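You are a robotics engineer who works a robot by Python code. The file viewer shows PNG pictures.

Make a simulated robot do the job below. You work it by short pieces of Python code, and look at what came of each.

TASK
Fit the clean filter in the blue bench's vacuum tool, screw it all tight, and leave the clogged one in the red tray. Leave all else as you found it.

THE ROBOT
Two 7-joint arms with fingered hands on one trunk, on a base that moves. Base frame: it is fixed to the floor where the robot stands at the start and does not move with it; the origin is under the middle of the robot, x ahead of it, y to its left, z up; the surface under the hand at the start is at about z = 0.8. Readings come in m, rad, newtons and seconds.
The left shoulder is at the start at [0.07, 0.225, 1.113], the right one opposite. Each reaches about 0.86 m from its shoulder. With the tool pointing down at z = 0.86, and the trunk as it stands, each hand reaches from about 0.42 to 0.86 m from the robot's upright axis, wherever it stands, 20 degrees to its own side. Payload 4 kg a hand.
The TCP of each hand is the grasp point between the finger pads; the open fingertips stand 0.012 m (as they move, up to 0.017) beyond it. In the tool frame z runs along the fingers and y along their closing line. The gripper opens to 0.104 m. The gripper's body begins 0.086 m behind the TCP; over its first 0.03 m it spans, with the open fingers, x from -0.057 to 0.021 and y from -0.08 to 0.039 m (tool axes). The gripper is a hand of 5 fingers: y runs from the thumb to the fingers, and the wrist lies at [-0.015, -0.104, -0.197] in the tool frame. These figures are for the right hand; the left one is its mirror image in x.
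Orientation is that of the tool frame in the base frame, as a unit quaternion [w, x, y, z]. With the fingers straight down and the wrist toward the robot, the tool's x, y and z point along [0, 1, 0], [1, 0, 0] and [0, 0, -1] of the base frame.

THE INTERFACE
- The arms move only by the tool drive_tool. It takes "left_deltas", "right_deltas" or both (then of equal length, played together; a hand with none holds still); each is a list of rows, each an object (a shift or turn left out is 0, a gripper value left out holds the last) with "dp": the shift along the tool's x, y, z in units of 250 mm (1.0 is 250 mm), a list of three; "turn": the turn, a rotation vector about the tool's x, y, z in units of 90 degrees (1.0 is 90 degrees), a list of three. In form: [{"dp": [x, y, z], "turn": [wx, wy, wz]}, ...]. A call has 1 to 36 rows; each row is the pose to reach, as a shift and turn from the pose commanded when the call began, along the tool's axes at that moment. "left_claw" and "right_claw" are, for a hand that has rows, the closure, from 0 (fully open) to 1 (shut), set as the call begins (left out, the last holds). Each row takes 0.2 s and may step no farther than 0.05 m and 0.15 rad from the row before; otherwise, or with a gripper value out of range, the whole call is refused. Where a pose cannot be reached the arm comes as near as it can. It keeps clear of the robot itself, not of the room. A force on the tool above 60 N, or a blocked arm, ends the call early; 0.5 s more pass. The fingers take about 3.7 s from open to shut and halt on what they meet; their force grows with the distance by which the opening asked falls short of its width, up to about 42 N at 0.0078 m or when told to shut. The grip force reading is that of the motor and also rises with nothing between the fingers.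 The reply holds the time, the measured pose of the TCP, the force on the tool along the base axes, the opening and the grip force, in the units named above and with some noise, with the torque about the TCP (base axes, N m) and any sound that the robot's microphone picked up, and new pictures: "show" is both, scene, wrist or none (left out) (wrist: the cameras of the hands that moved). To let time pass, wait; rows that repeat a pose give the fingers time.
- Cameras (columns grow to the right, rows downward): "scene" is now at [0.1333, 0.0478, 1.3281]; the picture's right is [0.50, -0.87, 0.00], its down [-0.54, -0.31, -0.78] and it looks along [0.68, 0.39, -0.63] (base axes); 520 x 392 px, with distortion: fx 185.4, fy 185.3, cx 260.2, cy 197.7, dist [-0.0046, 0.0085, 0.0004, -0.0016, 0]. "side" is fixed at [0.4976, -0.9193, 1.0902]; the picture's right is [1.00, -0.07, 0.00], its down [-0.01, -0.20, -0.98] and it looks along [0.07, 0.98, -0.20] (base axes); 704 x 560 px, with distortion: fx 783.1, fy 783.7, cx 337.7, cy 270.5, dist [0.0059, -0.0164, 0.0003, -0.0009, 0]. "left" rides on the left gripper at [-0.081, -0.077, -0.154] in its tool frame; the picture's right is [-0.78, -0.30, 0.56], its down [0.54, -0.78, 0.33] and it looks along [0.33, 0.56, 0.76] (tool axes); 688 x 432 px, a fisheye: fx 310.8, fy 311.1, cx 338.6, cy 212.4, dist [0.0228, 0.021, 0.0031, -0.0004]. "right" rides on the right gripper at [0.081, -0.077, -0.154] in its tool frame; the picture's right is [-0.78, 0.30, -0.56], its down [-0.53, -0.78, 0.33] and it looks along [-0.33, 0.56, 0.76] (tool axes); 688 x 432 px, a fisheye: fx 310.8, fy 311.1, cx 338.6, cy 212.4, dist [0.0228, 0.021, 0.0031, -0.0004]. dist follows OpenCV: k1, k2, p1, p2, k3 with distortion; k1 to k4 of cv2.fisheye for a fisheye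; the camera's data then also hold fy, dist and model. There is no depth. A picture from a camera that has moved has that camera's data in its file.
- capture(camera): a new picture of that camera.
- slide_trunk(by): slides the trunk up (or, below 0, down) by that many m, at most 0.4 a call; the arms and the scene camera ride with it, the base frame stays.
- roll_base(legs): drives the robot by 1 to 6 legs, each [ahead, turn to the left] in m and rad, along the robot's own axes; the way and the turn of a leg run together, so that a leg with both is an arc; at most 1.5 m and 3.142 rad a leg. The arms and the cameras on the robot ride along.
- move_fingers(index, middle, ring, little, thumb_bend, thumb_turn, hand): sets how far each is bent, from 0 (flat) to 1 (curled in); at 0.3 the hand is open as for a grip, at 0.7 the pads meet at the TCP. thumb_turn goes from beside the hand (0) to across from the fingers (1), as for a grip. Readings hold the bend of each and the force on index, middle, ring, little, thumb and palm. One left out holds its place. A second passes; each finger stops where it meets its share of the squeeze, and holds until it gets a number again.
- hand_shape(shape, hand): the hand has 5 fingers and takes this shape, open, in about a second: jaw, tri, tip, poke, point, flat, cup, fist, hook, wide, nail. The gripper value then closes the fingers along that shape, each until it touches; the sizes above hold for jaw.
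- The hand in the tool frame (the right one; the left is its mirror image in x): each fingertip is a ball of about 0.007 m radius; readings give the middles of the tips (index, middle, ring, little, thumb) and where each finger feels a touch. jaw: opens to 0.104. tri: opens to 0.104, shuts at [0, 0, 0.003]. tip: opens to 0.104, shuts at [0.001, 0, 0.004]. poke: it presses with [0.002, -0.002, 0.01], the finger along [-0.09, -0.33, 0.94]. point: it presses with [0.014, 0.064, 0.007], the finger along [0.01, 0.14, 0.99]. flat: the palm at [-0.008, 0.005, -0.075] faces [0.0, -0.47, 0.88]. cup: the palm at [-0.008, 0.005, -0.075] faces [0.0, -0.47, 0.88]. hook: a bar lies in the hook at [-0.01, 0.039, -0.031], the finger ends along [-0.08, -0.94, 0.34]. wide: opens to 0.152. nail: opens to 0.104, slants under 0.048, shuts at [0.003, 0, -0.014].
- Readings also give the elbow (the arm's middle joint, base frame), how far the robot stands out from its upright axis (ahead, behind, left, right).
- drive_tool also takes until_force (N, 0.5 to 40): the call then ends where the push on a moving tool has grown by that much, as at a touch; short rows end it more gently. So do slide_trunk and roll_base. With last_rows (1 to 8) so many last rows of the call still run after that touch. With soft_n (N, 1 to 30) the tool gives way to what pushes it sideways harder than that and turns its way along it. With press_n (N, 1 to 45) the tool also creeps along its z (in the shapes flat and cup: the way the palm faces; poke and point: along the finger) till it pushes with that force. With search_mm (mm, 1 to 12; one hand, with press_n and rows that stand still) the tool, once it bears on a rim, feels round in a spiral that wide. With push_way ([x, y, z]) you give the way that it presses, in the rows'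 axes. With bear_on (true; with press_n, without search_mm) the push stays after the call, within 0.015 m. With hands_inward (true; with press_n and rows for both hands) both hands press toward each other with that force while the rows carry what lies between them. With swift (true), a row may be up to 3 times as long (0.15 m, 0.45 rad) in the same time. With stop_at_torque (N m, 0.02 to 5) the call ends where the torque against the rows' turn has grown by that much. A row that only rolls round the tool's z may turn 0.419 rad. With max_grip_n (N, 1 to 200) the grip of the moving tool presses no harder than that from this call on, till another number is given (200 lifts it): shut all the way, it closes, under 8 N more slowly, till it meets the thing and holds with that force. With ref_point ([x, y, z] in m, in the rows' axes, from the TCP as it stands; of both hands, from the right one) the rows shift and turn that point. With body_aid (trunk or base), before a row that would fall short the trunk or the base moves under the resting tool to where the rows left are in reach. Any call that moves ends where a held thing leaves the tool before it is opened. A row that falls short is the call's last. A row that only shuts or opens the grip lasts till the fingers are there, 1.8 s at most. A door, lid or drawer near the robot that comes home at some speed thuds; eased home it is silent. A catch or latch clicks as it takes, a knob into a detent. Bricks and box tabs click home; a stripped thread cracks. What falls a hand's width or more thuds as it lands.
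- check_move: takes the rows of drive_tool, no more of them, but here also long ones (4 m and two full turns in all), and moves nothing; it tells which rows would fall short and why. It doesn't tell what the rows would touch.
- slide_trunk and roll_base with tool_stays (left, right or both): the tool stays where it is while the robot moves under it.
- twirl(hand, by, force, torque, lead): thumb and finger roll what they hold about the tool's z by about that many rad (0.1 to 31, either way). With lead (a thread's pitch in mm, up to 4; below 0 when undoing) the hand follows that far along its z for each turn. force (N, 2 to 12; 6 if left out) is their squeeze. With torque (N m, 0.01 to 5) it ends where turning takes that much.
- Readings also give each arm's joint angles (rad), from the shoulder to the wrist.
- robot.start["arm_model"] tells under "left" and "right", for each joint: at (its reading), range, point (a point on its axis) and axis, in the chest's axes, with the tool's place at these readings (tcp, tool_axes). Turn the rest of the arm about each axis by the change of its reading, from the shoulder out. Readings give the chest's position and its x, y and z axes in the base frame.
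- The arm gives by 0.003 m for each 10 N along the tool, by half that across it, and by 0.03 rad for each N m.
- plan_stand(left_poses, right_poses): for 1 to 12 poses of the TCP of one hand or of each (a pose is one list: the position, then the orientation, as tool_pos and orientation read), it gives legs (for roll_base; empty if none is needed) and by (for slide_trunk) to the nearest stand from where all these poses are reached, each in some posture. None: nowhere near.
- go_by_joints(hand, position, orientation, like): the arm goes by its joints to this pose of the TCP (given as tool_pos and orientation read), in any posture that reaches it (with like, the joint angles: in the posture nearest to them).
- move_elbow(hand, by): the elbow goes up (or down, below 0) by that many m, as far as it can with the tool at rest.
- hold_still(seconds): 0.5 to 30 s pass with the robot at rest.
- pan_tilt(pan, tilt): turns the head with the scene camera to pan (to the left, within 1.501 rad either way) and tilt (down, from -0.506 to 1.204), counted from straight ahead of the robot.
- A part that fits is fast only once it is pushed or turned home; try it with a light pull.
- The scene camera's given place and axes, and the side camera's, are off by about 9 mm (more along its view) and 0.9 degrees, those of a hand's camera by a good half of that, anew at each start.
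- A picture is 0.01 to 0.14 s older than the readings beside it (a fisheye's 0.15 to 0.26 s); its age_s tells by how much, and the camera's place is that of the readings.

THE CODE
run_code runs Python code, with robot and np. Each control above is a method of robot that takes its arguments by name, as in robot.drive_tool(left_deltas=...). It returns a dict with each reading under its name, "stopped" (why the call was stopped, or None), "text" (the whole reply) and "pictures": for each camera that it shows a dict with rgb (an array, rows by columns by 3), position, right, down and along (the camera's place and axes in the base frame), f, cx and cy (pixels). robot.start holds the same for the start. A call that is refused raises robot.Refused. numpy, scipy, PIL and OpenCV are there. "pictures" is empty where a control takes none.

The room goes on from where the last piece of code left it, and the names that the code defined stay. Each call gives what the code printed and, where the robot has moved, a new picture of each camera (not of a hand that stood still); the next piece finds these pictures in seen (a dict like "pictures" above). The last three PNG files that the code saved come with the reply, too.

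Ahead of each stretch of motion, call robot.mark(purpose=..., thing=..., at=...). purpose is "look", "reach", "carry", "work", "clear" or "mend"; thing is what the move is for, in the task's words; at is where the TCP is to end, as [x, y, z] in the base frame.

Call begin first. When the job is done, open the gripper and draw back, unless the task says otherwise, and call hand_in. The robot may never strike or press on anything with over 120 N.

Request:
begin()

```text
The code runs in /workdir/runs/start0.
time: 0.0
left_tool_pos: [0.3902, 0.4564, 0.9998]
left_orientation: [0.0, 0.707, 0.707, -0.001]
left_force: [1.1, 0.2, -0.5]
left_torque: [0.02, -0.02, 0.03]
left_finger_gap: 0.1037
left_grasp_force: 0.0
left_shape: jaw
left_bend: [0.3, 0.3, 0.3, 0.3, 0.3, 0.97]
left_finger forces: [0.0, 0.1, 0.0, 0.0, 0.1, 0.0]
left_fingertips: [[-0.0065, 0.0574, 0.0023], [0.0104, 0.0578, 0.0039], [0.0273, 0.0593, -0.0001], [0.0434, 0.0563, -0.0193], [-0.0004, -0.0583, 0.0014]]
left_joint angles: [-0.182, 1.155, 0.819, 2.155, 1.311, -1.679, 0.262]
left_elbow: [0.0629, 0.5311, 0.991]
right_tool_pos: [0.4397, -0.0207, 0.9959]
right_orientation: [-0.001, 0.707, 0.707, 0.0]
right_force: [-0.5, -0.6, -0.9]
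right_torque: [-0.01, -0.04, 0.0]
right_finger_gap: 0.1035
right_grasp_force: 0.1
right_shape: jaw
right_bend: [0.3, 0.3, 0.3, 0.3, 0.3, 0.97]
right_finger forces: [0.0, 0.0, 0.0, 0.1, 0.0, 0.0]
right_fingertips: [[0.0058, 0.0581, 0.0033], [-0.0113, 0.0584, 0.0037], [-0.0276, 0.0596, 0.0004], [-0.0431, 0.0571, -0.0193], [0.0, -0.0585, 0.0019]]
right_joint angles: [1.452, 0.358, -1.176, 2.166, -2.159, 1.991, -1.607]
right_elbow: [0.3854, -0.3224, 1.0837]
trunk travel left (down, up): [-0.608, 0.332]
robot x, y, heading: [0.0029, 0.0001, 0.0]
stands out: [0.517, 0.27, 0.602, 0.392]
chest position: [0.0011, -0.0006, 1.1125]
chest axes: [[1.0, 0.0, -0.0001], [0.0, 1.0, -0.0002], [0.0001, 0.0002, 1.0]]
head pan, tilt: [0.52, 0.675]
at 0 s; pictures: scene, right, left, side
```

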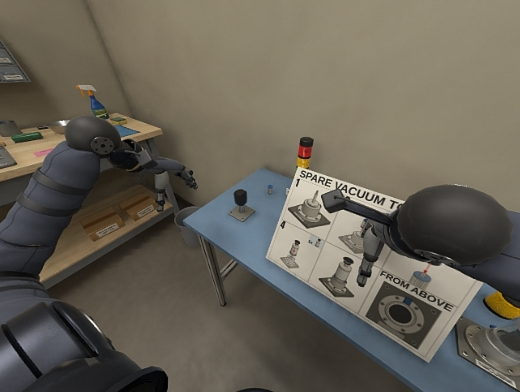

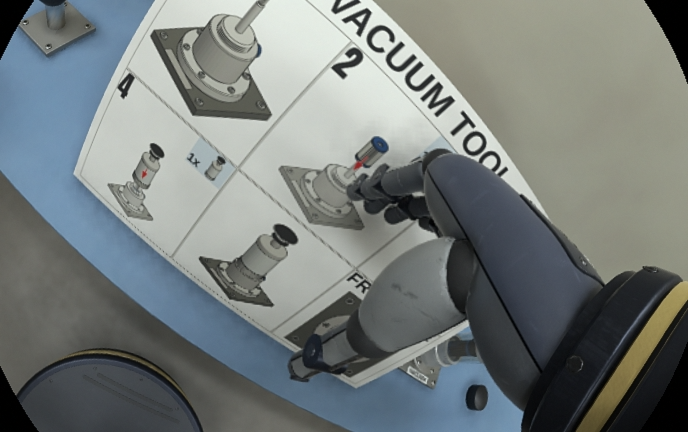

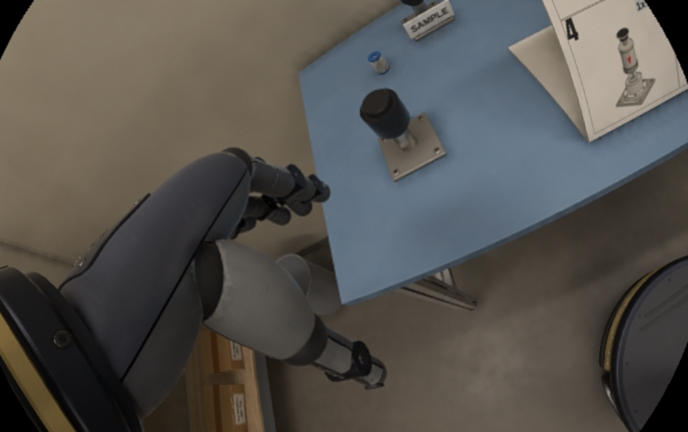

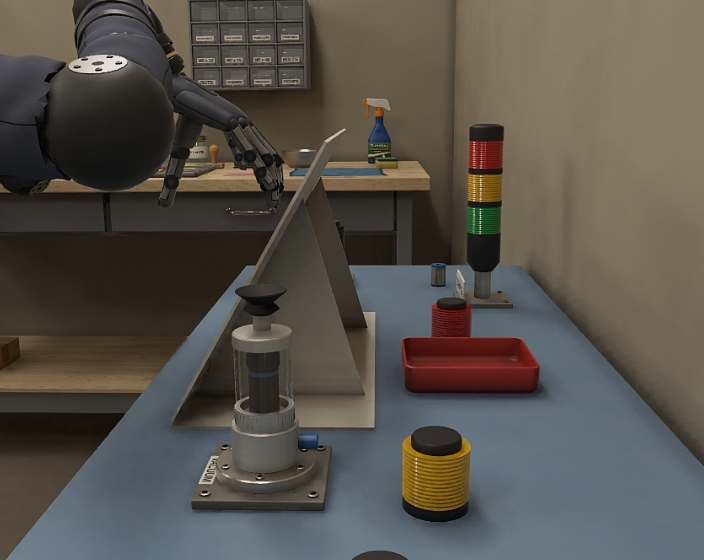

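```python
from PIL import Image
import cv2
print(robot.start.keys())
def sv(p,name,box=None,s=2):
    im=Image.fromarray(p['rgb'] if isinstance(p,dict) else p)
    if box: im=im.crop(box)
    im=im.resize((int(im.width*s),int(im.height*s)),Image.LANCZOS); im.save(name)
P=robot.start['pictures']
for k,v in P.items(): print(k,{a:(b if a!='rgb' else b.shape) for a,b in v.items()})
sv(P['scene'],'a.png',(220,120,520,392),4)
sv(P['side'],'b.png',(150,230,560,560),3)
sv(P['right'],'c.png',None,2)
print(robot.start['arm_model'])
```

```text
dict_keys(['stopped', 'text', 'time', 'left_tool_pos', 'left_orientation', 'left_force', 'left_torque', 'left_finger_gap', 'left_grasp_force', 'left_shape', 'left_bend', 'left_finger forces', 'left_fingertips', 'left_joint angles', 'left_elbow', 'right_tool_pos', 'right_orientation', 'right_force', 'right_torque', 'right_finger_gap', 'right_grasp_force', 'right_shape', 'right_bend', 'right_finger forces', 'right_fingertips', 'right_joint angles', 'right_elbow', 'trunk travel left (down, up)', 'robot x, y, heading', 'stands out', 'chest position', 'chest axes', 'head pan, tilt', 'pictures', 'arm_model'])
scene {'position': array([0.1333, 0.0478, 1.3281]), 'right': array([ 4.969e-01, -8.678e-01,  1.000e-04]), 'down': array([-0.543, -0.311, -0.78 ]), 'along': array([ 0.6769,  0.3876, -0.6258]), 'f': 185.4, 'cx': 260.2, 'cy': 197.7, 'fy': 185.3, 'dist': array([-0.0046,  0.0085,  0.0004, -0.0016,  0.    ]), 'model': 'radial', 'age_s': 0.036, 'rgb': (392, 520, 3)}
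right {'position': array([0.3642, 0.0597, 1.1483]), 'right': array([ 0.2965, -0.7753,  0.5577]), 'down': array([-0.7768, -0.5355, -0.3314]), 'along': array([ 0.5556, -0.335 , -0.761 ]), 'f': 310.8, 'cx': 338.6, 'cy': 212.4, 'fy': 311.1, 'dist': array([ 0.0228,  0.021 ,  0.0031, -0.0004]), 'model': 'fisheye', 'age_s': 0.187, 'rgb': (432, 688, 3)}
left {'position': array([0.3145, 0.3745, 1.1551]), 'right': array([-0.2959, -0.7768, -0.5558]), 'down': array([-0.7774,  0.534 , -0.3324]), 'along': array([ 0.555 ,  0.3337, -0.7619]), 'f': 310.8, 'cx': 338.6, 'cy': 212.4, 'fy': 311.1, 'dist': array([ 0.0228,  0.021 ,  0.0031, -0.0004]), 'model': 'fisheye', 'age_s': 0.165, 'rgb': (432, 688, 3)}
side {'position': array([ 0.4976, -0.9193,  1.0902]), 'right': array([ 0.9974, -0.0721,  0.    ]), 'down': array([-0.0143, -0.1972, -0.9803]), 'along': array([ 0.0707,  0.9777, -0.1977]), 'f': 783.1, 'cx': 337.7, 'cy': 270.5, 'fy': 783.7, 'dist': array([ 0.0059, -0.0164,  0.0003, -0.0009,  0.    ]), 'model': 'radial', 'age_s': 0.02, 'rgb': (560, 704, 3)}
{'left': {'at': [-0.18186, 1.15471, 0.81873, 2.15496, 1.31039, -1.67901, 0.26267], 'range': [[-1.15192, 2.96706], [-0.40143, 2.56563], [-2.56563, 2.56563], [0.03491, 2.51327], [-2.86234, 2.86234], [-2.00713, 2.00713], [-3.00197, 3.00197]], 'point': [[0.0698, 0.1548, 0.0001], [0.0698, 0.2248, 0.0001], [0.0626, 0.3154, -0.0392], [0.0616, 0.5326, -0.1204], [0.1387, 0.5255, -0.0552], [0.2866, 0.471, 0.0848], [0.3197, 0.471, 0.0409]], 'axis': [[0.0, -1.0, -0.0002], [0.9835, 0.0, -0.1807], [0.073, -0.9147, 0.3974], [0.6053, -0.276, -0.7466], [-0.7015, 0.2583, -0.6643], [-0.2077, -0.9657, -0.1562], [-0.602, 0.0003, 0.7985]], 'slides': [False, False, False, False, False, False, False], 'tcp': [0.391, 0.456, -0.1124], 'tool_axes': [[0.0004, 1.0, -0.0001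], [1.0, -0.0004, 0.0002], [0.0002, -0.0001, -1.0]]}, 'right': {'at': [1.45281, 0.35762, -1.17722, 2.1663, -2.15845, 1.99072, -1.6071], 'range': [[-1.15192, 2.96706], [-0.40143, 2.56563], [-2.56563, 2.56563], [0.03491, 2.51327], [-2.86234, 2.86234], [-2.00713, 2.00713], [-3.00197, 3.00197]], 'point': [[0.0698, -0.1552, 0.0], [0.0698, -0.2252, 0.0], [0.1619, -0.2598, -0.0109], [0.3841, -0.3234, -0.0294], [0.382, -0.229, 0.0069], [0.3359, -0.0366, 0.0798], [0.369, -0.0366, 0.0358]], 'axis': [[0.0, -1.0, -0.0002], [-0.1175, 0.0002, -0.9931], [0.9303, -0.35, -0.1101], [-0.0248, -0.3594, 0.9329], [-0.2187, 0.9125, 0.3458], [-0.7981, 0.0366, -0.6014], [0.6018, 0.0001, -0.7987]], 'slides': [False, False, False, False, False, False, False], 'tcp': [0.4403, -0.0216, -0.1175], 'tool_axes': [[0.0002, 1.0, 0.0002], [1.0, -0.0002, -0.0001], [-0.0001, 0.0002, -1.0]]}}
at 0 s; pictures: a.png, b.png, c.png
```

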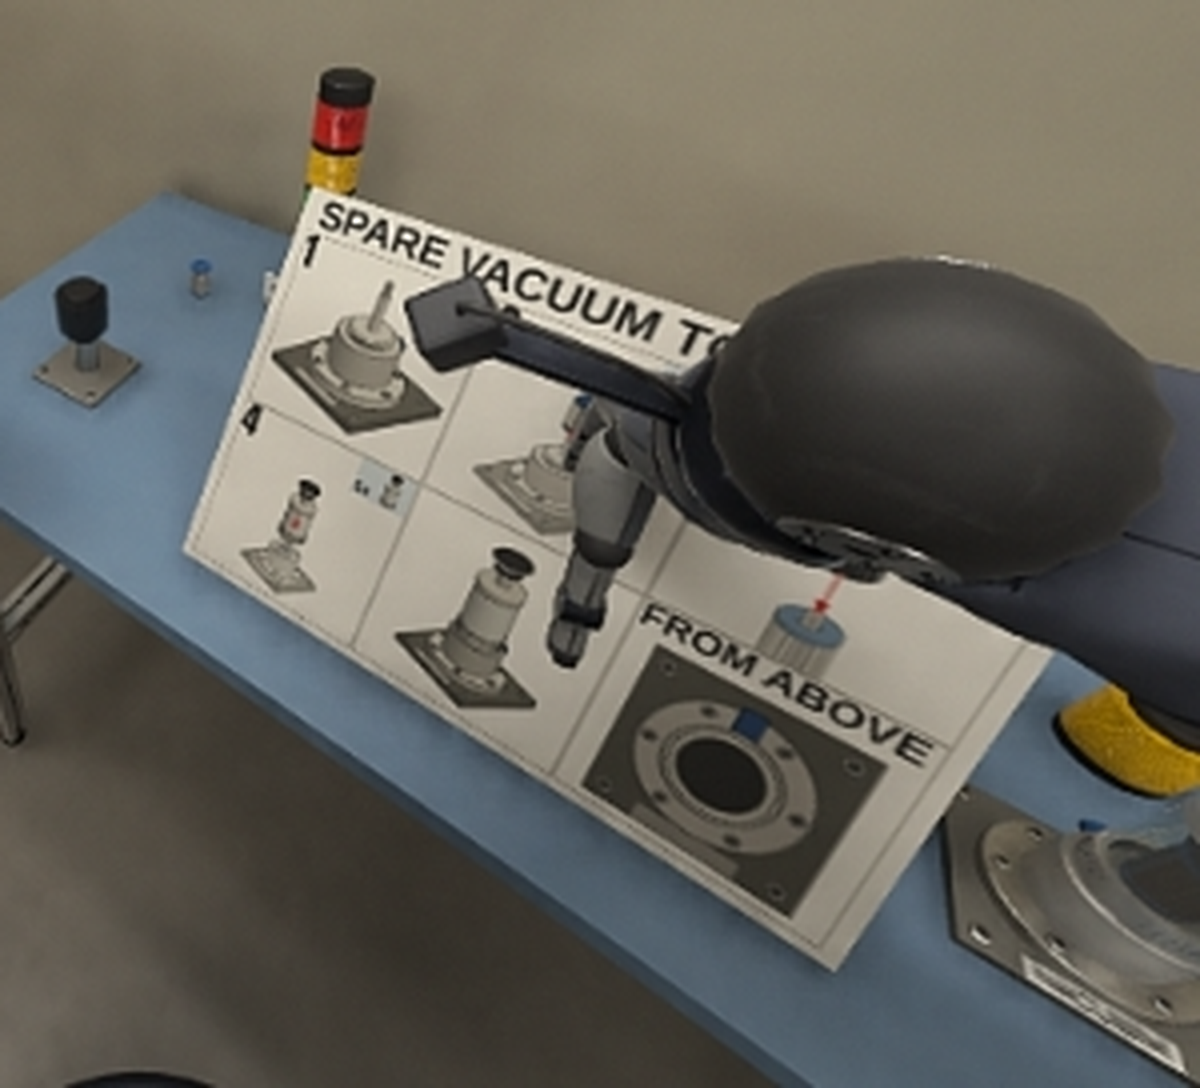

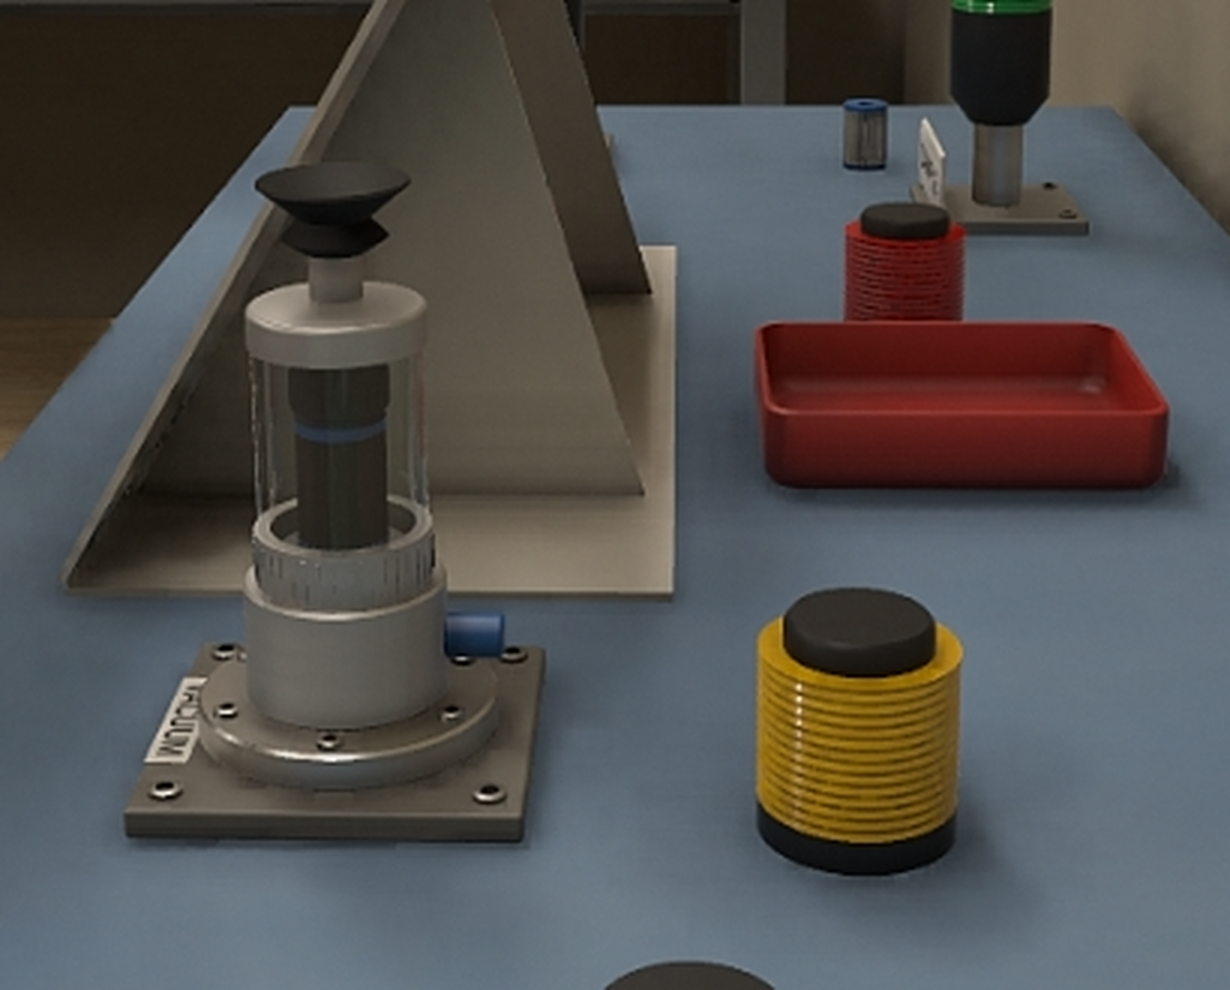

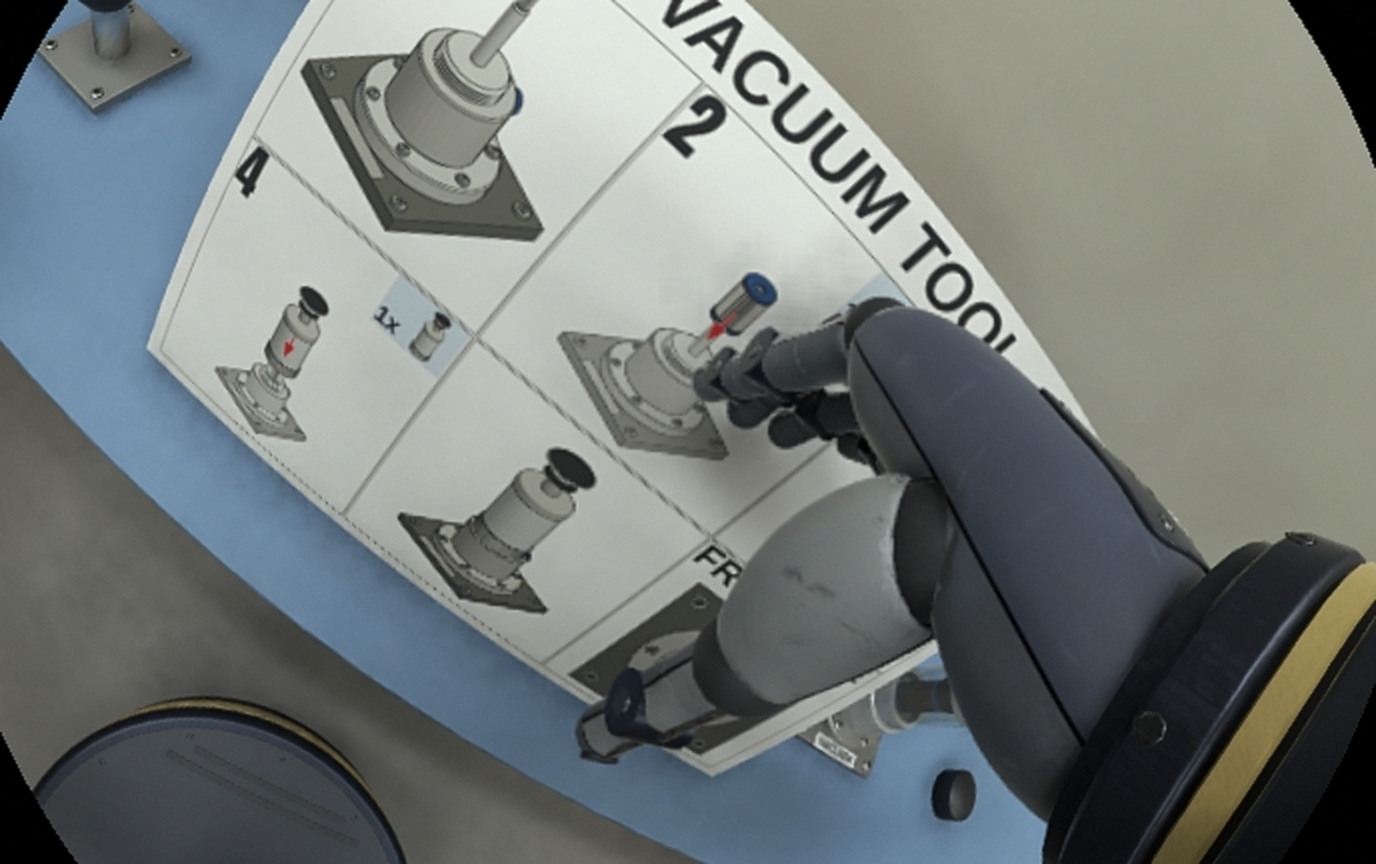

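```python
from scipy.spatial.transform import Rotation as Rot
def KK(p): return np.array([[p['f'],0,p['cx']],[0,p['fy'],p['cy']],[0,0,1.]])
def RC(p): return np.stack([p['right'],p['down'],p['along']],1)
def ray(p,u,v):
    pt=np.array([[[u,v]]],float)
    if p['model']=='fisheye': x=cv2.fisheye.undistortPoints(pt,KK(p),np.array(p['dist']))[0,0]
    else: x=cv2.undistortPoints(pt,KK(p),np.array(p['dist']))[0,0]
    d=RC(p)@np.array([x[0],x[1],1.]); return np.array(p['position']),d/np.linalg.norm(d)
def onz(p,u,v,z=0.8):
    o,d=ray(p,u,v); return o+d*(z-o[2])/d[2]
def proj(p,X):
    X=np.atleast_2d(np.array(X,float)); c=(X-p['position'])@RC(p)
    if p['model']=='fisheye': r=cv2.fisheye.projectPoints(c.reshape(-1,1,3),np.zeros(3),np.zeros(3),KK(p),np.array(p['dist']))[0]
    else: r=cv2.projectPoints(c.reshape(-1,1,3),np.zeros(3),np.zeros(3),KK(p),np.array(p['dist']))[0]
    return r.reshape(-1,2)
def tri(*obs):
    A=np.zeros((3,3));b=np.zeros(3);R=[]
    for p,u,v in obs:
        o,d=ray(p,u,v);M=np.eye(3)-np.outer(d,d);A+=M;b+=M@o;R.append((M,o))
    X=np.linalg.solve(A,b); return X,[round(float(np.linalg.norm(M@(X-o))),4) for M,o in R]
np.set_printoptions(precision=4,suppress=True)
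S,C,L,R_=P['side'],P['scene'],P['left'],P['right']
print('clean filter top',tri((S,438.3,264.5),(C,270.3,186.3),(L,374,57)))
print('clean filter bottom', onz(S,438.3,285),onz(C,270.3,193),onz(L,383,69))
print('plate corners',[onz(S,*q) for q in [(192,509),(324,510)]], [onz(S,*q,0.808) for q in [(192,501),(324,501),(218,445),(332,446)]])
print('tray',[onz(S,*q) for q in [(405,392),(538,392)]],[onz(S,*q,0.83) for q in [(404,367),(539,367),(402,338),(523,338)]])
print('yellow',onz(S,436,511),'sign',onz(S,172,428),onz(S,375,429),onz(S,375,312))
print('table',onz(S,247,266),onz(S,522,266),onz(S,33,559),onz(S,703,480))
print('sign top',tri((S,345,129),(C,298,167)))
sv(L,'a.png',(300,0,600,220),4)
sv(S,'b.png',(170,270,350,520),4)
sv(S,'c.png',None,2)
```

```text
clean filter top (array([0.7582, 0.3502, 0.8428]), [0.0015, 0.0036, 0.0048])
clean filter bottom [0.7646 0.3779 0.8   ] [0.7588 0.3512 0.8   ] [0.7806 0.3479 0.8   ]
plate corners [array([ 0.428 , -0.3742,  0.8   ]), array([ 0.5262, -0.3829,  0.8   ])] [array([ 0.4286, -0.3771,  0.808 ]), array([ 0.5261, -0.3843,  0.808 ]), array([ 0.4401, -0.278 ,  0.808 ]), array([ 0.5384, -0.2874,  0.808 ])]
tray [array([ 0.6256, -0.1384,  0.8   ]), array([ 0.7662, -0.1485,  0.8   ])] [array([ 0.623 , -0.1451,  0.83  ]), array([ 0.7635, -0.1553,  0.83  ]), array([ 0.6372, -0.0387,  0.83  ]), array([ 0.7794, -0.049 ,  0.83  ])]
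yellow [ 0.6091 -0.3905  0.8   ] sign [ 0.3924 -0.218   0.8   ] [ 0.5821 -0.2344  0.8   ] [0.6342 0.2013 0.8   ]
table [0.4301 0.5722 0.8   ] [0.9594 0.5341 0.8   ] [ 0.3302 -0.434   0.8   ] [ 0.8338 -0.3567  0.8   ]
sign top (array([0.5878, 0.185 , 1.0679]), [0.0003, 0.0003])
at 0 s; pictures: a.png, b.png, c.png
```

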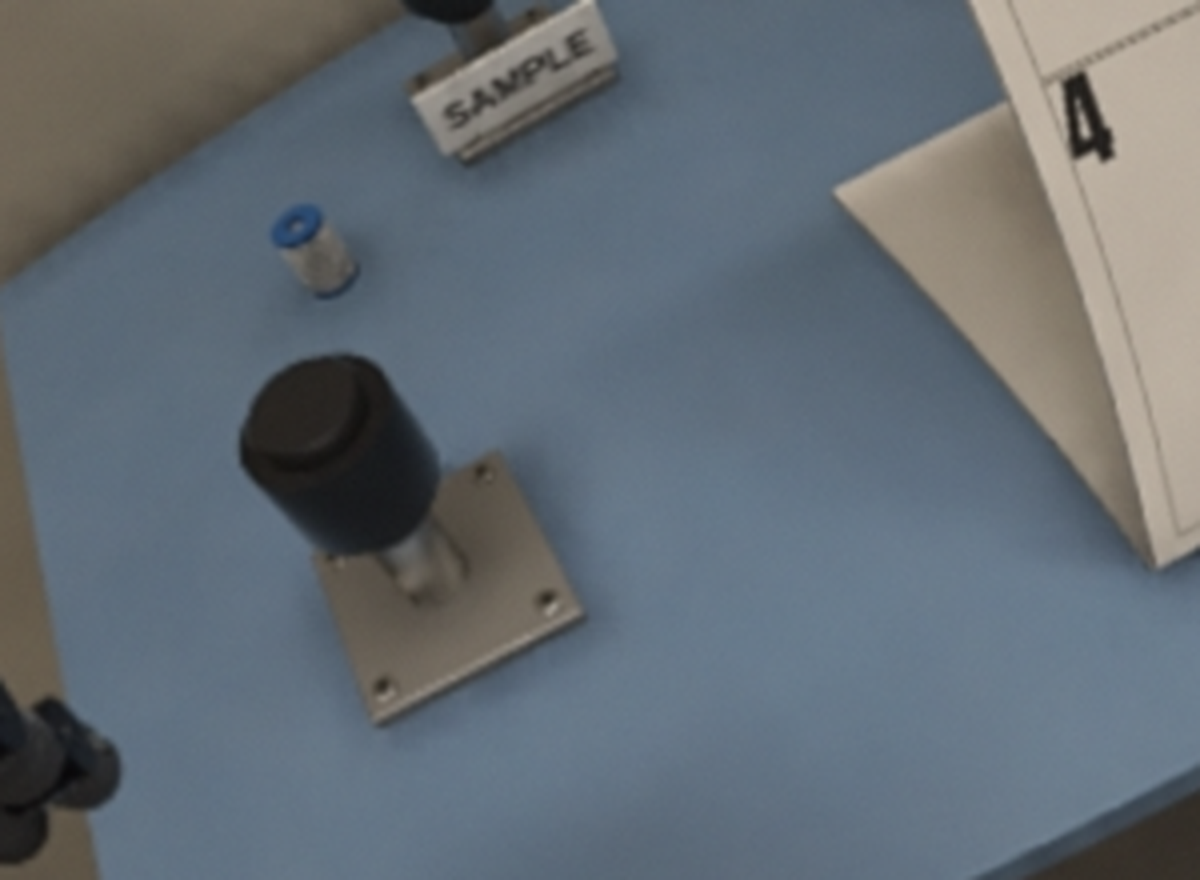

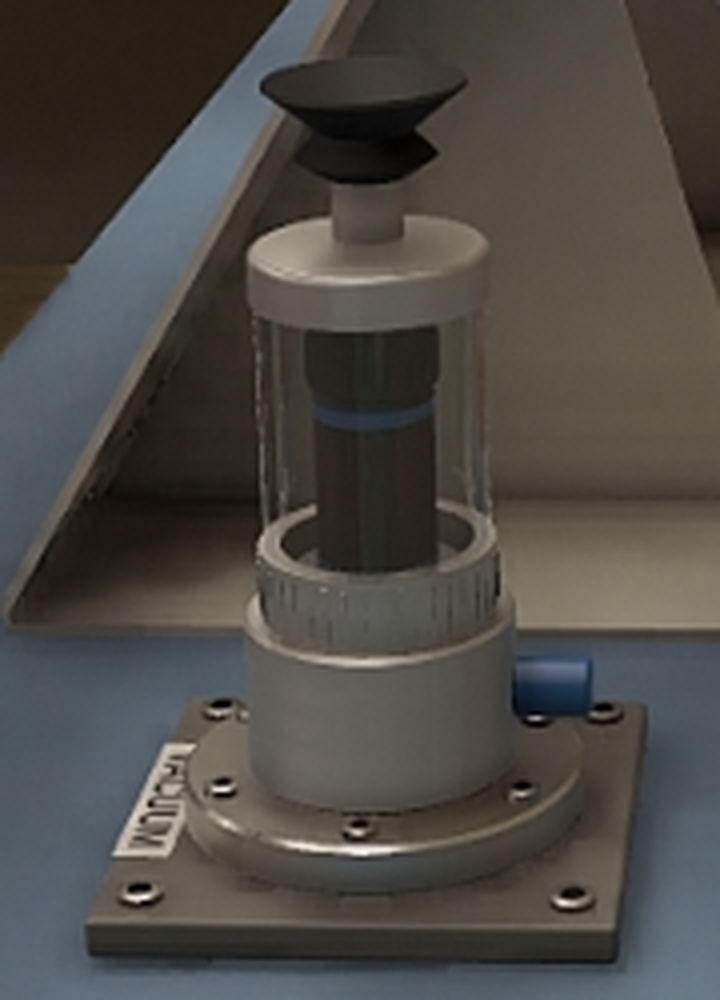

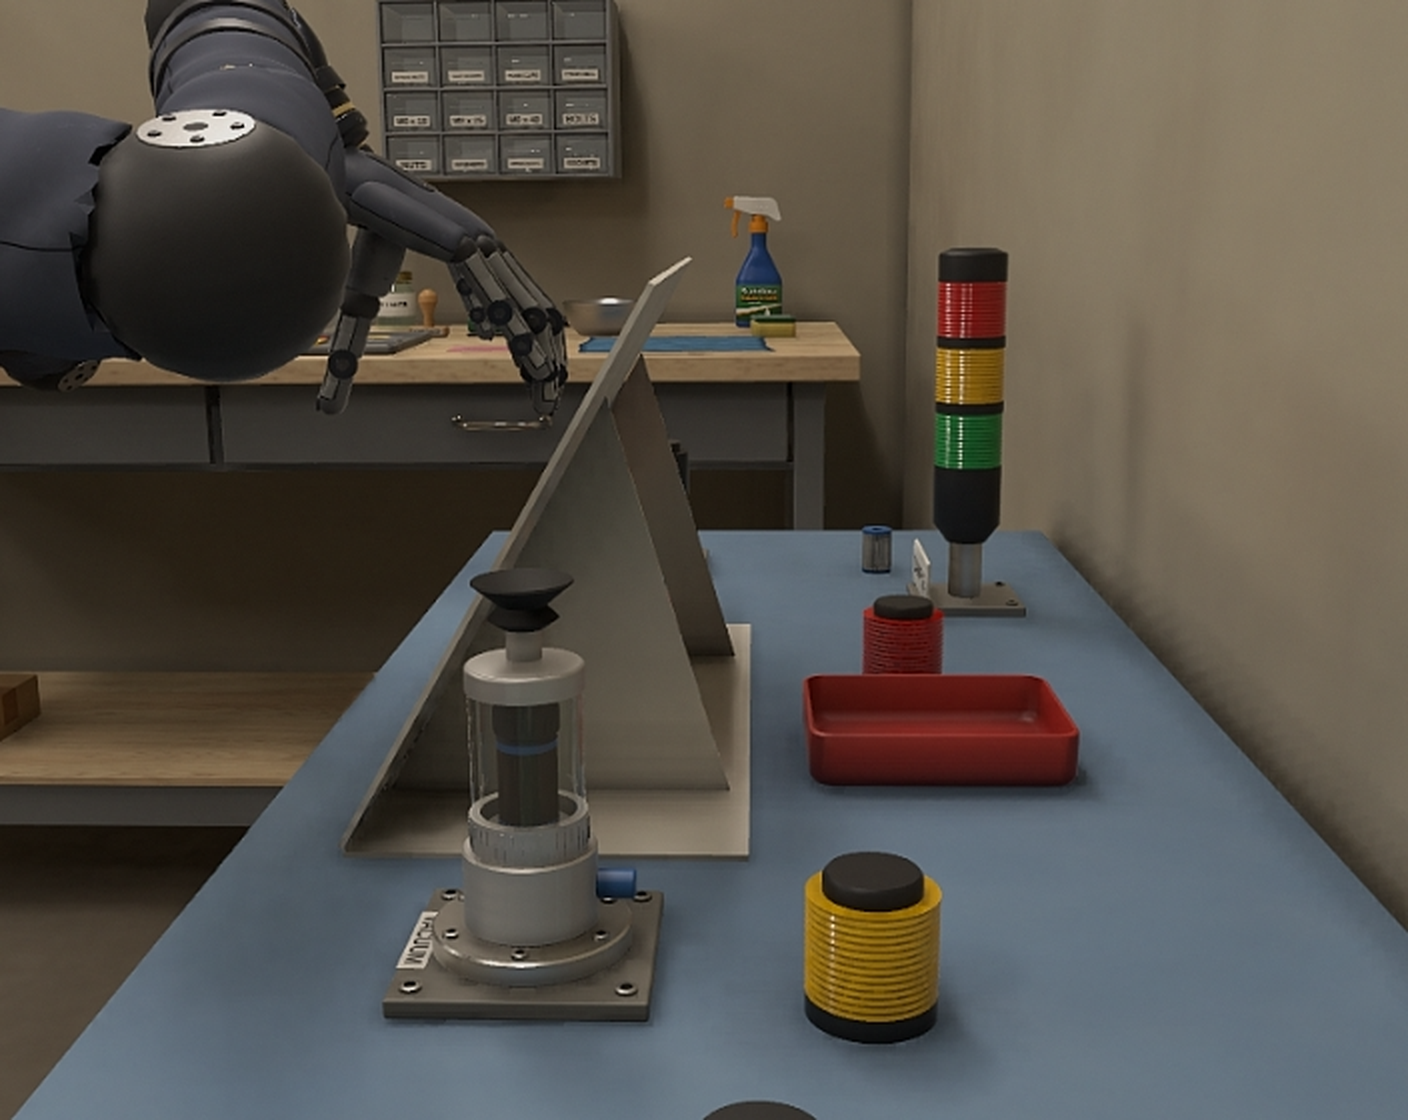

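```python
r=robot.capture(camera='side'); print(r.keys()); print(r['text'])
def ony(p,u,v,y):
    o,d=ray(p,u,v); return o+d*(y-o[1])/d[1]
def z4(u,v): return ony(S,170+u/4-0.5,270+v/4-0.5,-0.332)
for n,a,b in [('cup rim',(260,84),(467,78)),('bellows',(296,156),(438,152)),('stem',(333,230),(403,228)),('cap top',(247,254),(489,246)),('cap bot',(249,296),(490,288)),('ring top',(257,548),(500,540)),('body top',(245,620),(515,608)),('nut bot',(306,380),(439,376)),('filter',(315,410),(436,406)),('body bot',(251,760),(515,750))]:
    A,B=z4(*a),z4(*b); print(n,(A+B)/2,round(np.linalg.norm(A-B),4))
print('sign near top',ony(S,325,140,-0.232), 'sign near bottom',tri((S,172,425),(C,428.5,362),(R_,357,387)))
print('sign far bottom',tri((C,266,257.5),(R_,74,174),(L,589,141)))
print('plate corner',tri((S,192,501),(R_,433,388)),onz(C,456,354,0.808),onz(R_,433,388,0.808))
print('black cap',onz(R_,479,398,0.818),onz(S,380,552,0.818))
```

```text
dict_keys(['stopped', 'text', 'taken', 'pictures'])
taken
cup rim [ 0.4808 -0.332   0.9573] 0.0394
bellows [ 0.4812 -0.332   0.9429] 0.0272
stem [ 0.4811 -0.332   0.928 ] 0.0135
cap top [ 0.481  -0.332   0.9238] 0.0466
cap bot [ 0.4812 -0.332   0.9154] 0.0465
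ring top [ 0.482  -0.332   0.8638] 0.0477
body top [ 0.482  -0.332   0.8491] 0.0533
nut bot [ 0.4814 -0.332   0.898 ] 0.0258
filter [ 0.4819 -0.332   0.8918] 0.0235
body bot [ 0.4821 -0.332   0.8192] 0.0526
sign near top [ 0.5363 -0.232   1.0668] sign near bottom (array([ 0.3949, -0.2153,  0.8006]), [0.003, 0.0047, 0.0063])
sign far bottom (array([0.4465, 0.2054, 0.8131]), [0.0091, 0.0092, 0.0019])
plate corner (array([ 0.4304, -0.3631,  0.8011]), [0.0035, 0.0035]) [ 0.4375 -0.2689  0.808 ] [ 0.4325 -0.3543  0.808 ]
black cap [ 0.4392 -0.4831  0.818 ] [ 0.5568 -0.472   0.818 ]
at 0 s; pictures: none, as the robot has not moved
```

```python
from scipy.optimize import least_squares
from scipy.spatial.transform import Slerp
AM=robot.start['arm_model']
last=robot.start
def q2R(q): return Rot.from_quat([q[1],q[2],q[3],q[0]])
def R2q(R):
    q=R.as_quat(); return [q[3],q[0],q[1],q[2]]
DOWN=Rot.from_matrix(np.array([[0,1,0],[1,0,0],[0,0,-1.]]))
def ori(yaw=0,tx=0,ty=0): return Rot.from_euler('z',yaw,degrees=True)*DOWN*Rot.from_euler('y',ty,degrees=True)*Rot.from_euler('x',tx,degrees=True)
def fk(h,q,cp=None,cR=None):
    m=AM[h];R=np.eye(3);t=np.zeros(3);pts=[]
    for i in range(7):
        a=np.array(m['axis'][i]);a/=np.linalg.norm(a);p=np.array(m['point'][i]);pts.append(R@p+t)
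        Ri=cv2.Rodrigues(a*(q[i]-m['at'][i]))[0];t=t+R@(p-Ri@p);R=R@Ri
    if cp is None: cp=np.array(last['chest position']);cR=np.array(last['chest axes']).T
    return cp+cR@(R@np.array(m['tcp'])+t),cR@R@np.array(m['tool_axes']).T,np.array(pts)@cR.T+cp
def ik(h,p,R,q0,cp=None,cR=None,w=0.003):
    rg=np.array(AM[h]['range']);Rm=R.as_matrix();q0=np.clip(q0,rg[:,0]+.021,rg[:,1]-.021)
    def f(q):
        a,b,_=fk(h,q,cp,cR);return np.r_[a-p,0.2*Rot.from_matrix(b@Rm.T).as_rotvec(),w*(q-q0)]
    s=least_squares(f,q0,bounds=(rg[:,0]+.02,rg[:,1]-.02),max_nfev=60);return s.x,np.linalg.norm(s.fun[:6])
cmd={h:(np.array(last[h+'_tool_pos']),q2R(last[h+'_orientation'])) for h in('left','right')}
def rows(h,poses,base=None):
    p0,R0=base or cmd[h]
    return [{'dp':(R0.inv().apply(np.array(p)-p0)/0.25).tolist(),'turn':((R0.inv()*R).as_rotvec()/(np.pi/2)).tolist()} for p,R in poses]
AX=np.array([0.482,-0.330])
for dz in (0,0.15,0.3):
    cp=np.array([0,0,1.1125+dz]);cR=np.eye(3)
    q=np.array(last['right_joint angles'])
    for s in np.linspace(0,1,6):
        q,e=ik('right',(1-s)*(cmd['right'][0]+[0,0,dz])+s*np.r_[AX,0.92],ori(0),q,cp,cR)
    q00=q
    for ys in ((0,-20,-40,-60),(20,40,60,80,100,120,140)):
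        q=q00
        for y in ys:
            q,e=ik('right',np.r_[AX,0.92],ori(y),q,cp,cR);print(dz,y,round(e,4),q.round(2),fk('right',q,cp,cR)[2][3].round(3))
print(robot.check_move(right_deltas=rows('right',[(np.r_[AX,1.02],ori(0))]+[(np.r_[AX,.92],ori(y)) for y in(0,-30,-60,0,45,90,120)]))['text'])
print(robot.check_move(left_deltas=rows('left',[([0.76,0.35,1.0],ori(0)),([0.76,0.35,0.83],ori(0))]))['text'])
```

```text
0 0 0.0 [ 1.15  1.39 -1.1   2.19 -2.06  1.21 -2.3 ] [ 0.143 -0.547  1.09 ]
0 -20 0.0 [ 1.17  1.29 -1.1   2.22 -2.22  1.49 -1.9 ] [ 0.173 -0.538  1.079]
0 -40 0.0 [ 1.19  1.16 -1.12  2.2  -2.29  1.78 -1.57] [ 0.21  -0.521  1.066]
0 -60 0.0001 [ 1.34  1.06 -1.28  2.12 -2.23  1.99 -1.22] [ 0.245 -0.503  1.077]
0 20 0.0001 [ 1.14  1.44 -1.09  2.1  -1.8   1.03 -2.79] [ 0.13  -0.55   1.095]
0 40 0.034 [ 2.45  1.33 -2.55  2.1  -1.64  0.76 -2.98] [ 0.14  -0.543  1.171]
0 60 0.0864 [ 2.4   1.25 -2.55  2.17 -1.78  0.71 -2.98] [ 0.16  -0.534  1.187]
0 80 0.1362 [ 2.34  1.15 -2.55  2.22 -1.95  0.66 -2.98] [ 0.184 -0.522  1.201]
0 100 0.1832 [ 2.28  1.05 -2.55  2.27 -2.13  0.64 -2.98] [ 0.211 -0.507  1.213]
0 120 0.2279 [ 2.23  0.94 -2.55  2.32 -2.29  0.65 -2.98] [ 0.241 -0.485  1.224]
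0 140 0.2708 [ 2.23  0.75 -2.55  2.4  -2.34  0.75 -2.98] [ 0.277 -0.442  1.252]
0.15 0 0.0 [ 0.96  1.32 -1.38  2.07 -2.48  0.89 -2.08] [ 0.154 -0.54   1.208]
0.15 -20 0.0 [ 0.94  1.24 -1.35  2.11 -2.6   1.2  -1.71] [ 0.175 -0.531  1.191]
0.15 -40 0.0 [ 0.94  1.12 -1.32  2.09 -2.61  1.5  -1.41] [ 0.202 -0.514  1.171]
0.15 -60 0.0 [ 0.94  1.   -1.28  2.01 -2.56  1.77 -1.15] [ 0.23  -0.493  1.152]
0.15 20 0.0001 [ 1.    1.36 -1.41  1.99 -2.15  0.66 -2.65] [ 0.145 -0.544  1.218]
0.15 40 0.0164 [ 1.96  1.23 -2.55  1.93 -1.85  0.32 -2.98] [ 0.189 -0.532  1.294]
0.15 60 0.0602 [ 1.92  1.18 -2.55  1.97 -2.08  0.29 -2.98] [ 0.202 -0.527  1.293]
0.15 80 0.1019 [ 1.85  1.15 -2.55  1.97 -2.36  0.19 -2.98] [ 0.213 -0.522  1.286]
0.15 100 0.0985 [ 1.19  0.48 -2.55  0.05 -2.84 -1.94 -2.22] [ 0.341 -0.368  1.137]
0.15 120 0.1053 [ 1.18  0.47 -2.55  0.05 -2.84 -1.99 -2.45] [ 0.341 -0.364  1.134]
0.15 140 0.1316 [ 1.17  0.46 -2.55  0.05 -2.84 -1.99 -2.69] [ 0.34  -0.361  1.129]
0.3 0 0.0 [ 0.66  1.1  -1.38  1.74 -2.84  0.67 -1.9 ] [ 0.174 -0.511  1.284]
0.3 -20 0.0064 [ 1.07  1.02 -1.89  1.76 -2.84  0.92 -1.35] [ 0.232 -0.496  1.316]
0.3 -40 0.0 [ 1.02  0.94 -1.82  1.76 -2.79  1.19 -1.09] [ 0.246 -0.48   1.298]
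0.3 -60 0.0 [ 0.99  0.85 -1.74  1.69 -2.65  1.41 -0.88] [ 0.262 -0.46   1.282]
0.3 20 0.0002 [ 0.88  1.14 -1.65  1.66 -2.58  0.35 -2.31] [ 0.19  -0.517  1.312]
0.3 40 0.0002 [ 1.43  1.   -2.41  1.54 -2.64 -0.05 -2.22] [ 0.256 -0.496  1.371]
0.3 60 0.0063 [ 1.48  0.9  -2.55  1.39 -2.84 -0.36 -2.2 ] [ 0.281 -0.477  1.377]
0.3 80 0.0305 [ 1.41  0.83 -2.55  1.21 -2.84 -0.66 -2.44] [ 0.295 -0.461  1.358]
0.3 100 0.0571 [ 1.25  0.68 -2.55  0.81 -2.84 -1.11 -2.58] [ 0.315 -0.424  1.314]
0.3 120 0.0697 [ 0.96  0.43 -2.55  0.05 -2.84 -1.67 -2.66] [ 0.311 -0.352  1.225]
0.3 140 0.1035 [ 0.95  0.43 -2.55  0.05 -2.84 -1.72 -2.92] [ 0.308 -0.353  1.222]
right hand would fall short: row 6, 7, 8 (row 6: joint 7 at its end (1 is at the shoulder); short by 0.001 m and 0.314 rad; another posture of the arm reaches the last pose; with body_aid the robot looks for a place from which the rows are in reach)
right fingertips at the last pose, as now bent (base frame): [[0.449, -0.284, 0.917], [0.463, -0.274, 0.916], [0.478, -0.266, 0.92], [0.491, -0.26, 0.939], [0.512, -0.382, 0.918]]
every row is in reach
left fingertips at the last pose, as now bent (base frame): [[0.819, 0.344, 0.828], [0.82, 0.361, 0.827], [0.821, 0.378, 0.831], [0.818, 0.393, 0.85], [0.702, 0.35, 0.829]]
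at 0 s; pictures: scene, side
```

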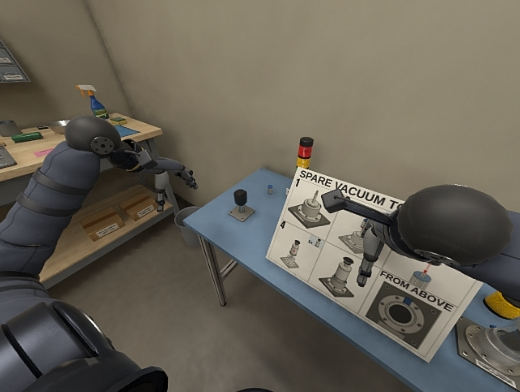

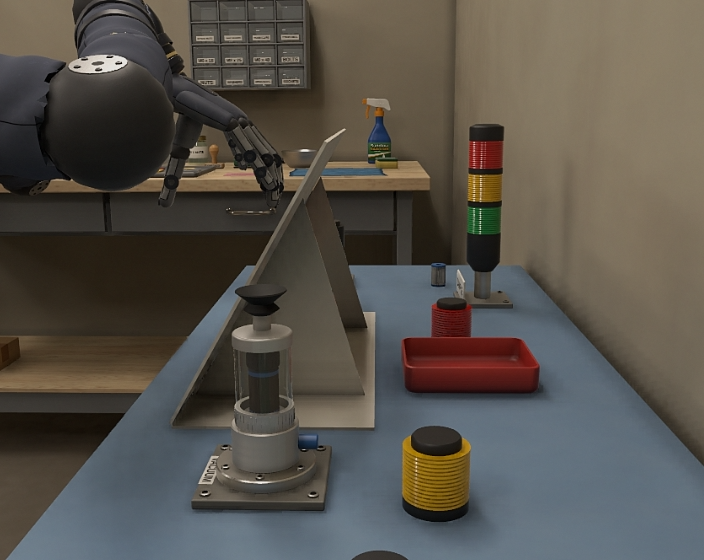

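```python
from scipy.optimize import minimize
from scipy.spatial import cKDTree
def quad(a,b,c,d,n=40,m=30):
    a,b,c,d=map(np.array,(a,b,c,d));return np.array([(1-t)*((1-s)*a+s*b)+t*((1-s)*c+s*d) for s in np.linspace(0,1,n) for t in np.linspace(0,1,m)])
def cyl(x,y,r,z0,z1):
    return np.array([[x+r*np.cos(a),y+r*np.sin(a),z] for a in np.linspace(0,6.28,12) for z in np.linspace(z0,z1,int((z1-z0)/.01)+2)])
SIGN=np.r_[quad((0.394,-0.22,0.8),(0.442,0.205,0.8),(0.538,-0.237,1.068),(0.588,0.188,1.068)),quad((0.41,-0.14,.8),(0.585,-0.16,.8),(0.51,-0.15,1.0),(0.51,-0.15,1.0),20,20),quad((0.44,0.13,.8),(0.615,0.11,.8),(0.54,0.12,1.0),(0.54,0.12,1.0),20,20)]
OTH=np.r_[cyl(*AX,0.005,.8,.92),cyl(*AX,0.027,.8,.86),cyl(.609,-.385,.025,.8,.86),cyl(.825,.22,.028,.8,1.08),cyl(.59,.35,.027,.8,.92),cyl(.545,-.57,.027,.8,.86)]
TREE=cKDTree(np.r_[SIGN,OTH])
def spheres(h,q,cp=None,cR=None):
    p,R,J=fk(h,q,cp,cR);sx=1 if h=='right' else -1
    pts=[J[1]+(J[3]-J[1])*s for s in(.4,.7,1)]+[J[4]+(J[5]-J[4])*s for s in np.linspace(-.2,1,8)]
    rad=[.06,.06,.055]+[.048]*8
    for x,r in [((-.015,-.07,-.153),.045),((-.017,-.035,-.11),.042),((-.017,0,-.085),.04),((.081,-.077,-.16),.032),((.04,-.09,-.175),.02),((-.017,.04,-.05),.035)]:
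        pts.append(p+R@(np.array(x)*[sx,1,1]));rad.append(r)
    return np.array(pts),np.array(rad)
def clear(h,q,cp=None,cR=None,full=False):
    pts,rad=spheres(h,q,cp,cR);d=np.minimum(TREE.query(pts)[0],pts[:,2]-0.8)-rad
    return d if full else d.min()
import time
def best(hd,fw,dz,tilt,seeds,tp=(0.72,-0.118,0.835)):
    cR=Rot.from_euler('z',hd,degrees=True).as_matrix();cp=np.array([fw,0,1.1125+dz]);rg=np.array(AM['right']['range']);out=[]
    for q0 in seeds:
        cons=[{'type':'eq','fun':lambda x:fk('right',x[:7],cp,cR)[0]-tp},{'type':'ineq','fun':lambda x:np.r_[clear('right',x[:7],cp,cR,True)[:-1]-x[7],-fk('right',x[:7],cp,cR)[1][2,2]-np.cos(np.radians(tilt))]}]
        s=minimize(lambda x:-x[7],np.r_[q0,0],constraints=cons,bounds=[(a+.08,b-.08) for a,b in rg]+[(-1,.08)],method='SLSQP',options={'maxiter':60})
        p,R,J=fk('right',s.x[:7],cp,cR)
        print(hd,fw,dz,tilt,'ok' if s.success else 'no',round(s.x[7],3),s.x[:7].round(2),'y',R[:,1].round(2),'z',R[:,2].round(2),'elb',J[3].round(2))
seeds=[np.array([1.2,.7,-1.3,1.1,-2,1.0,-2.7]),np.array([1.2,.7,-1.3,1.1,1.8,-1.1,-.3])]
t=time.time()
for hd,fw in((0,0),(0,.08),(30,0)):
    for tilt in(5,25,45): best(hd,fw,0,tilt,seeds)
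print(time.time()-t)
```

```text
0 0 0 5 ok -0.018 [ 1.22  0.4  -1.14  1.05 -2.04  1.01 -2.92] y [ 0.93  0.38 -0.  ] z [-0.04  0.08 -1.  ] elb [ 0.36 -0.34  1.01]
0 0 0 5 ok 0.005 [ 1.32  0.42 -1.34  0.89  1.71 -0.89 -0.59] y [0.62 0.78 0.09] z [ 0.04  0.08 -1.  ] elb [ 0.37 -0.34  1.04]
0 0 0 25 ok 0.021 [ 1.27  0.56 -1.41  1.11 -1.56  0.59 -2.92] y [0.95 0.28 0.16] z [ 0.03  0.42 -0.91] elb [ 0.35 -0.39  1.03]
0 0 0 25 ok 0.048 [ 1.37  0.49 -1.68  0.81  2.66 -0.72 -1.17] y [0.58 0.72 0.38] z [ 0.08  0.41 -0.91] elb [ 0.36 -0.36  1.05]
0 0 0 45 ok 0.043 [ 1.32  0.51 -1.53  0.88 -1.02  0.69 -2.92] y [ 0.99  0.1  -0.13] z [-0.16  0.69 -0.71] elb [ 0.36 -0.37  1.04]
0 0 0 45 ok 0.05 [ 1.42  0.49 -1.84  0.82  2.78 -0.63 -0.54] y [0.93 0.34 0.13] z [-0.12  0.63 -0.77] elb [ 0.37 -0.36  1.06]
0 0.08 0 5 ok 0.018 [ 1.29  0.66 -1.41  1.46 -1.85  0.85 -2.92] y [0.82 0.58 0.04] z [-0.01  0.09 -1.  ] elb [ 0.41 -0.41  1.04]
0 0.08 0 5 ok 0.051 [ 1.24  0.51 -1.21  1.06  1.83 -1.16 -1.01] y [0.19 0.98 0.09] z [ 0.    0.09 -1.  ] elb [ 0.43 -0.37  1.02]
0 0.08 0 25 ok 0.054 [ 1.23  0.73 -1.4   1.41 -1.54  0.66 -2.92] y [0.9  0.42 0.1 ] z [-0.09  0.41 -0.91] elb [ 0.4  -0.43  1.03]
0 0.08 0 25 ok 0.077 [ 1.37  0.61 -1.62  1.06  2.54 -0.97 -1.77] y [-0.14  0.94  0.32] z [ 0.22  0.34 -0.91] elb [ 0.43 -0.4   1.06]
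0 0.08 0 45 ok 0.06 [ 1.28  0.74 -1.49  1.38 -1.39  0.61 -2.92] y [0.93 0.37 0.07] z [-0.13  0.48 -0.87] elb [ 0.4  -0.43  1.04]
0 0.08 0 45 ok 0.077 [ 1.37  0.61 -1.62  1.06  2.54 -0.97 -1.77] y [-0.14  0.94  0.32] z [ 0.22  0.34 -0.91] elb [ 0.43 -0.4   1.06]
30 0 0 5 ok 0.006 [ 0.74  1.28 -0.78  1.56 -1.83  0.9  -2.92] y [ 0.86  0.52 -0.  ] z [-0.05  0.07 -1.  ] elb [ 0.4  -0.39  1.04]
30 0 0 5 ok 0.042 [ 0.86  1.17 -0.8   1.2   1.91 -1.14 -1.03] y [0.22 0.97 0.09] z [ 0.01  0.09 -1.  ] elb [ 0.42 -0.36  1.03]
30 0 0 25 ok 0.039 [ 0.43  1.21 -0.4   1.45 -1.6   0.89 -2.92] y [ 0.93  0.37 -0.01] z [-0.16  0.39 -0.91] elb [ 0.39 -0.39  1.01]
30 0 0 25 ok 0.073 [ 1.11  1.28 -1.41  1.11  2.76 -0.98 -1.67] y [0.12 0.9  0.42] z [ 0.1   0.41 -0.91] elb [ 0.42 -0.38  1.06]
30 0 0 45 ok 0.055 [ 0.63  1.27 -0.69  1.34 -1.31  0.86 -2.92] y [ 0.94  0.3  -0.12] z [-0.27  0.51 -0.82] elb [ 0.4  -0.39  1.03]
30 0 0 45 ok 0.073 [ 1.12  1.28 -1.43  1.11  2.78 -0.98 -1.74] y [0.07 0.9  0.43] z [ 0.12  0.42 -0.9 ] elb [ 0.42 -0.38  1.07]
2.3408329486846924
at 0 s; pictures: none, as the robot has not moved
```

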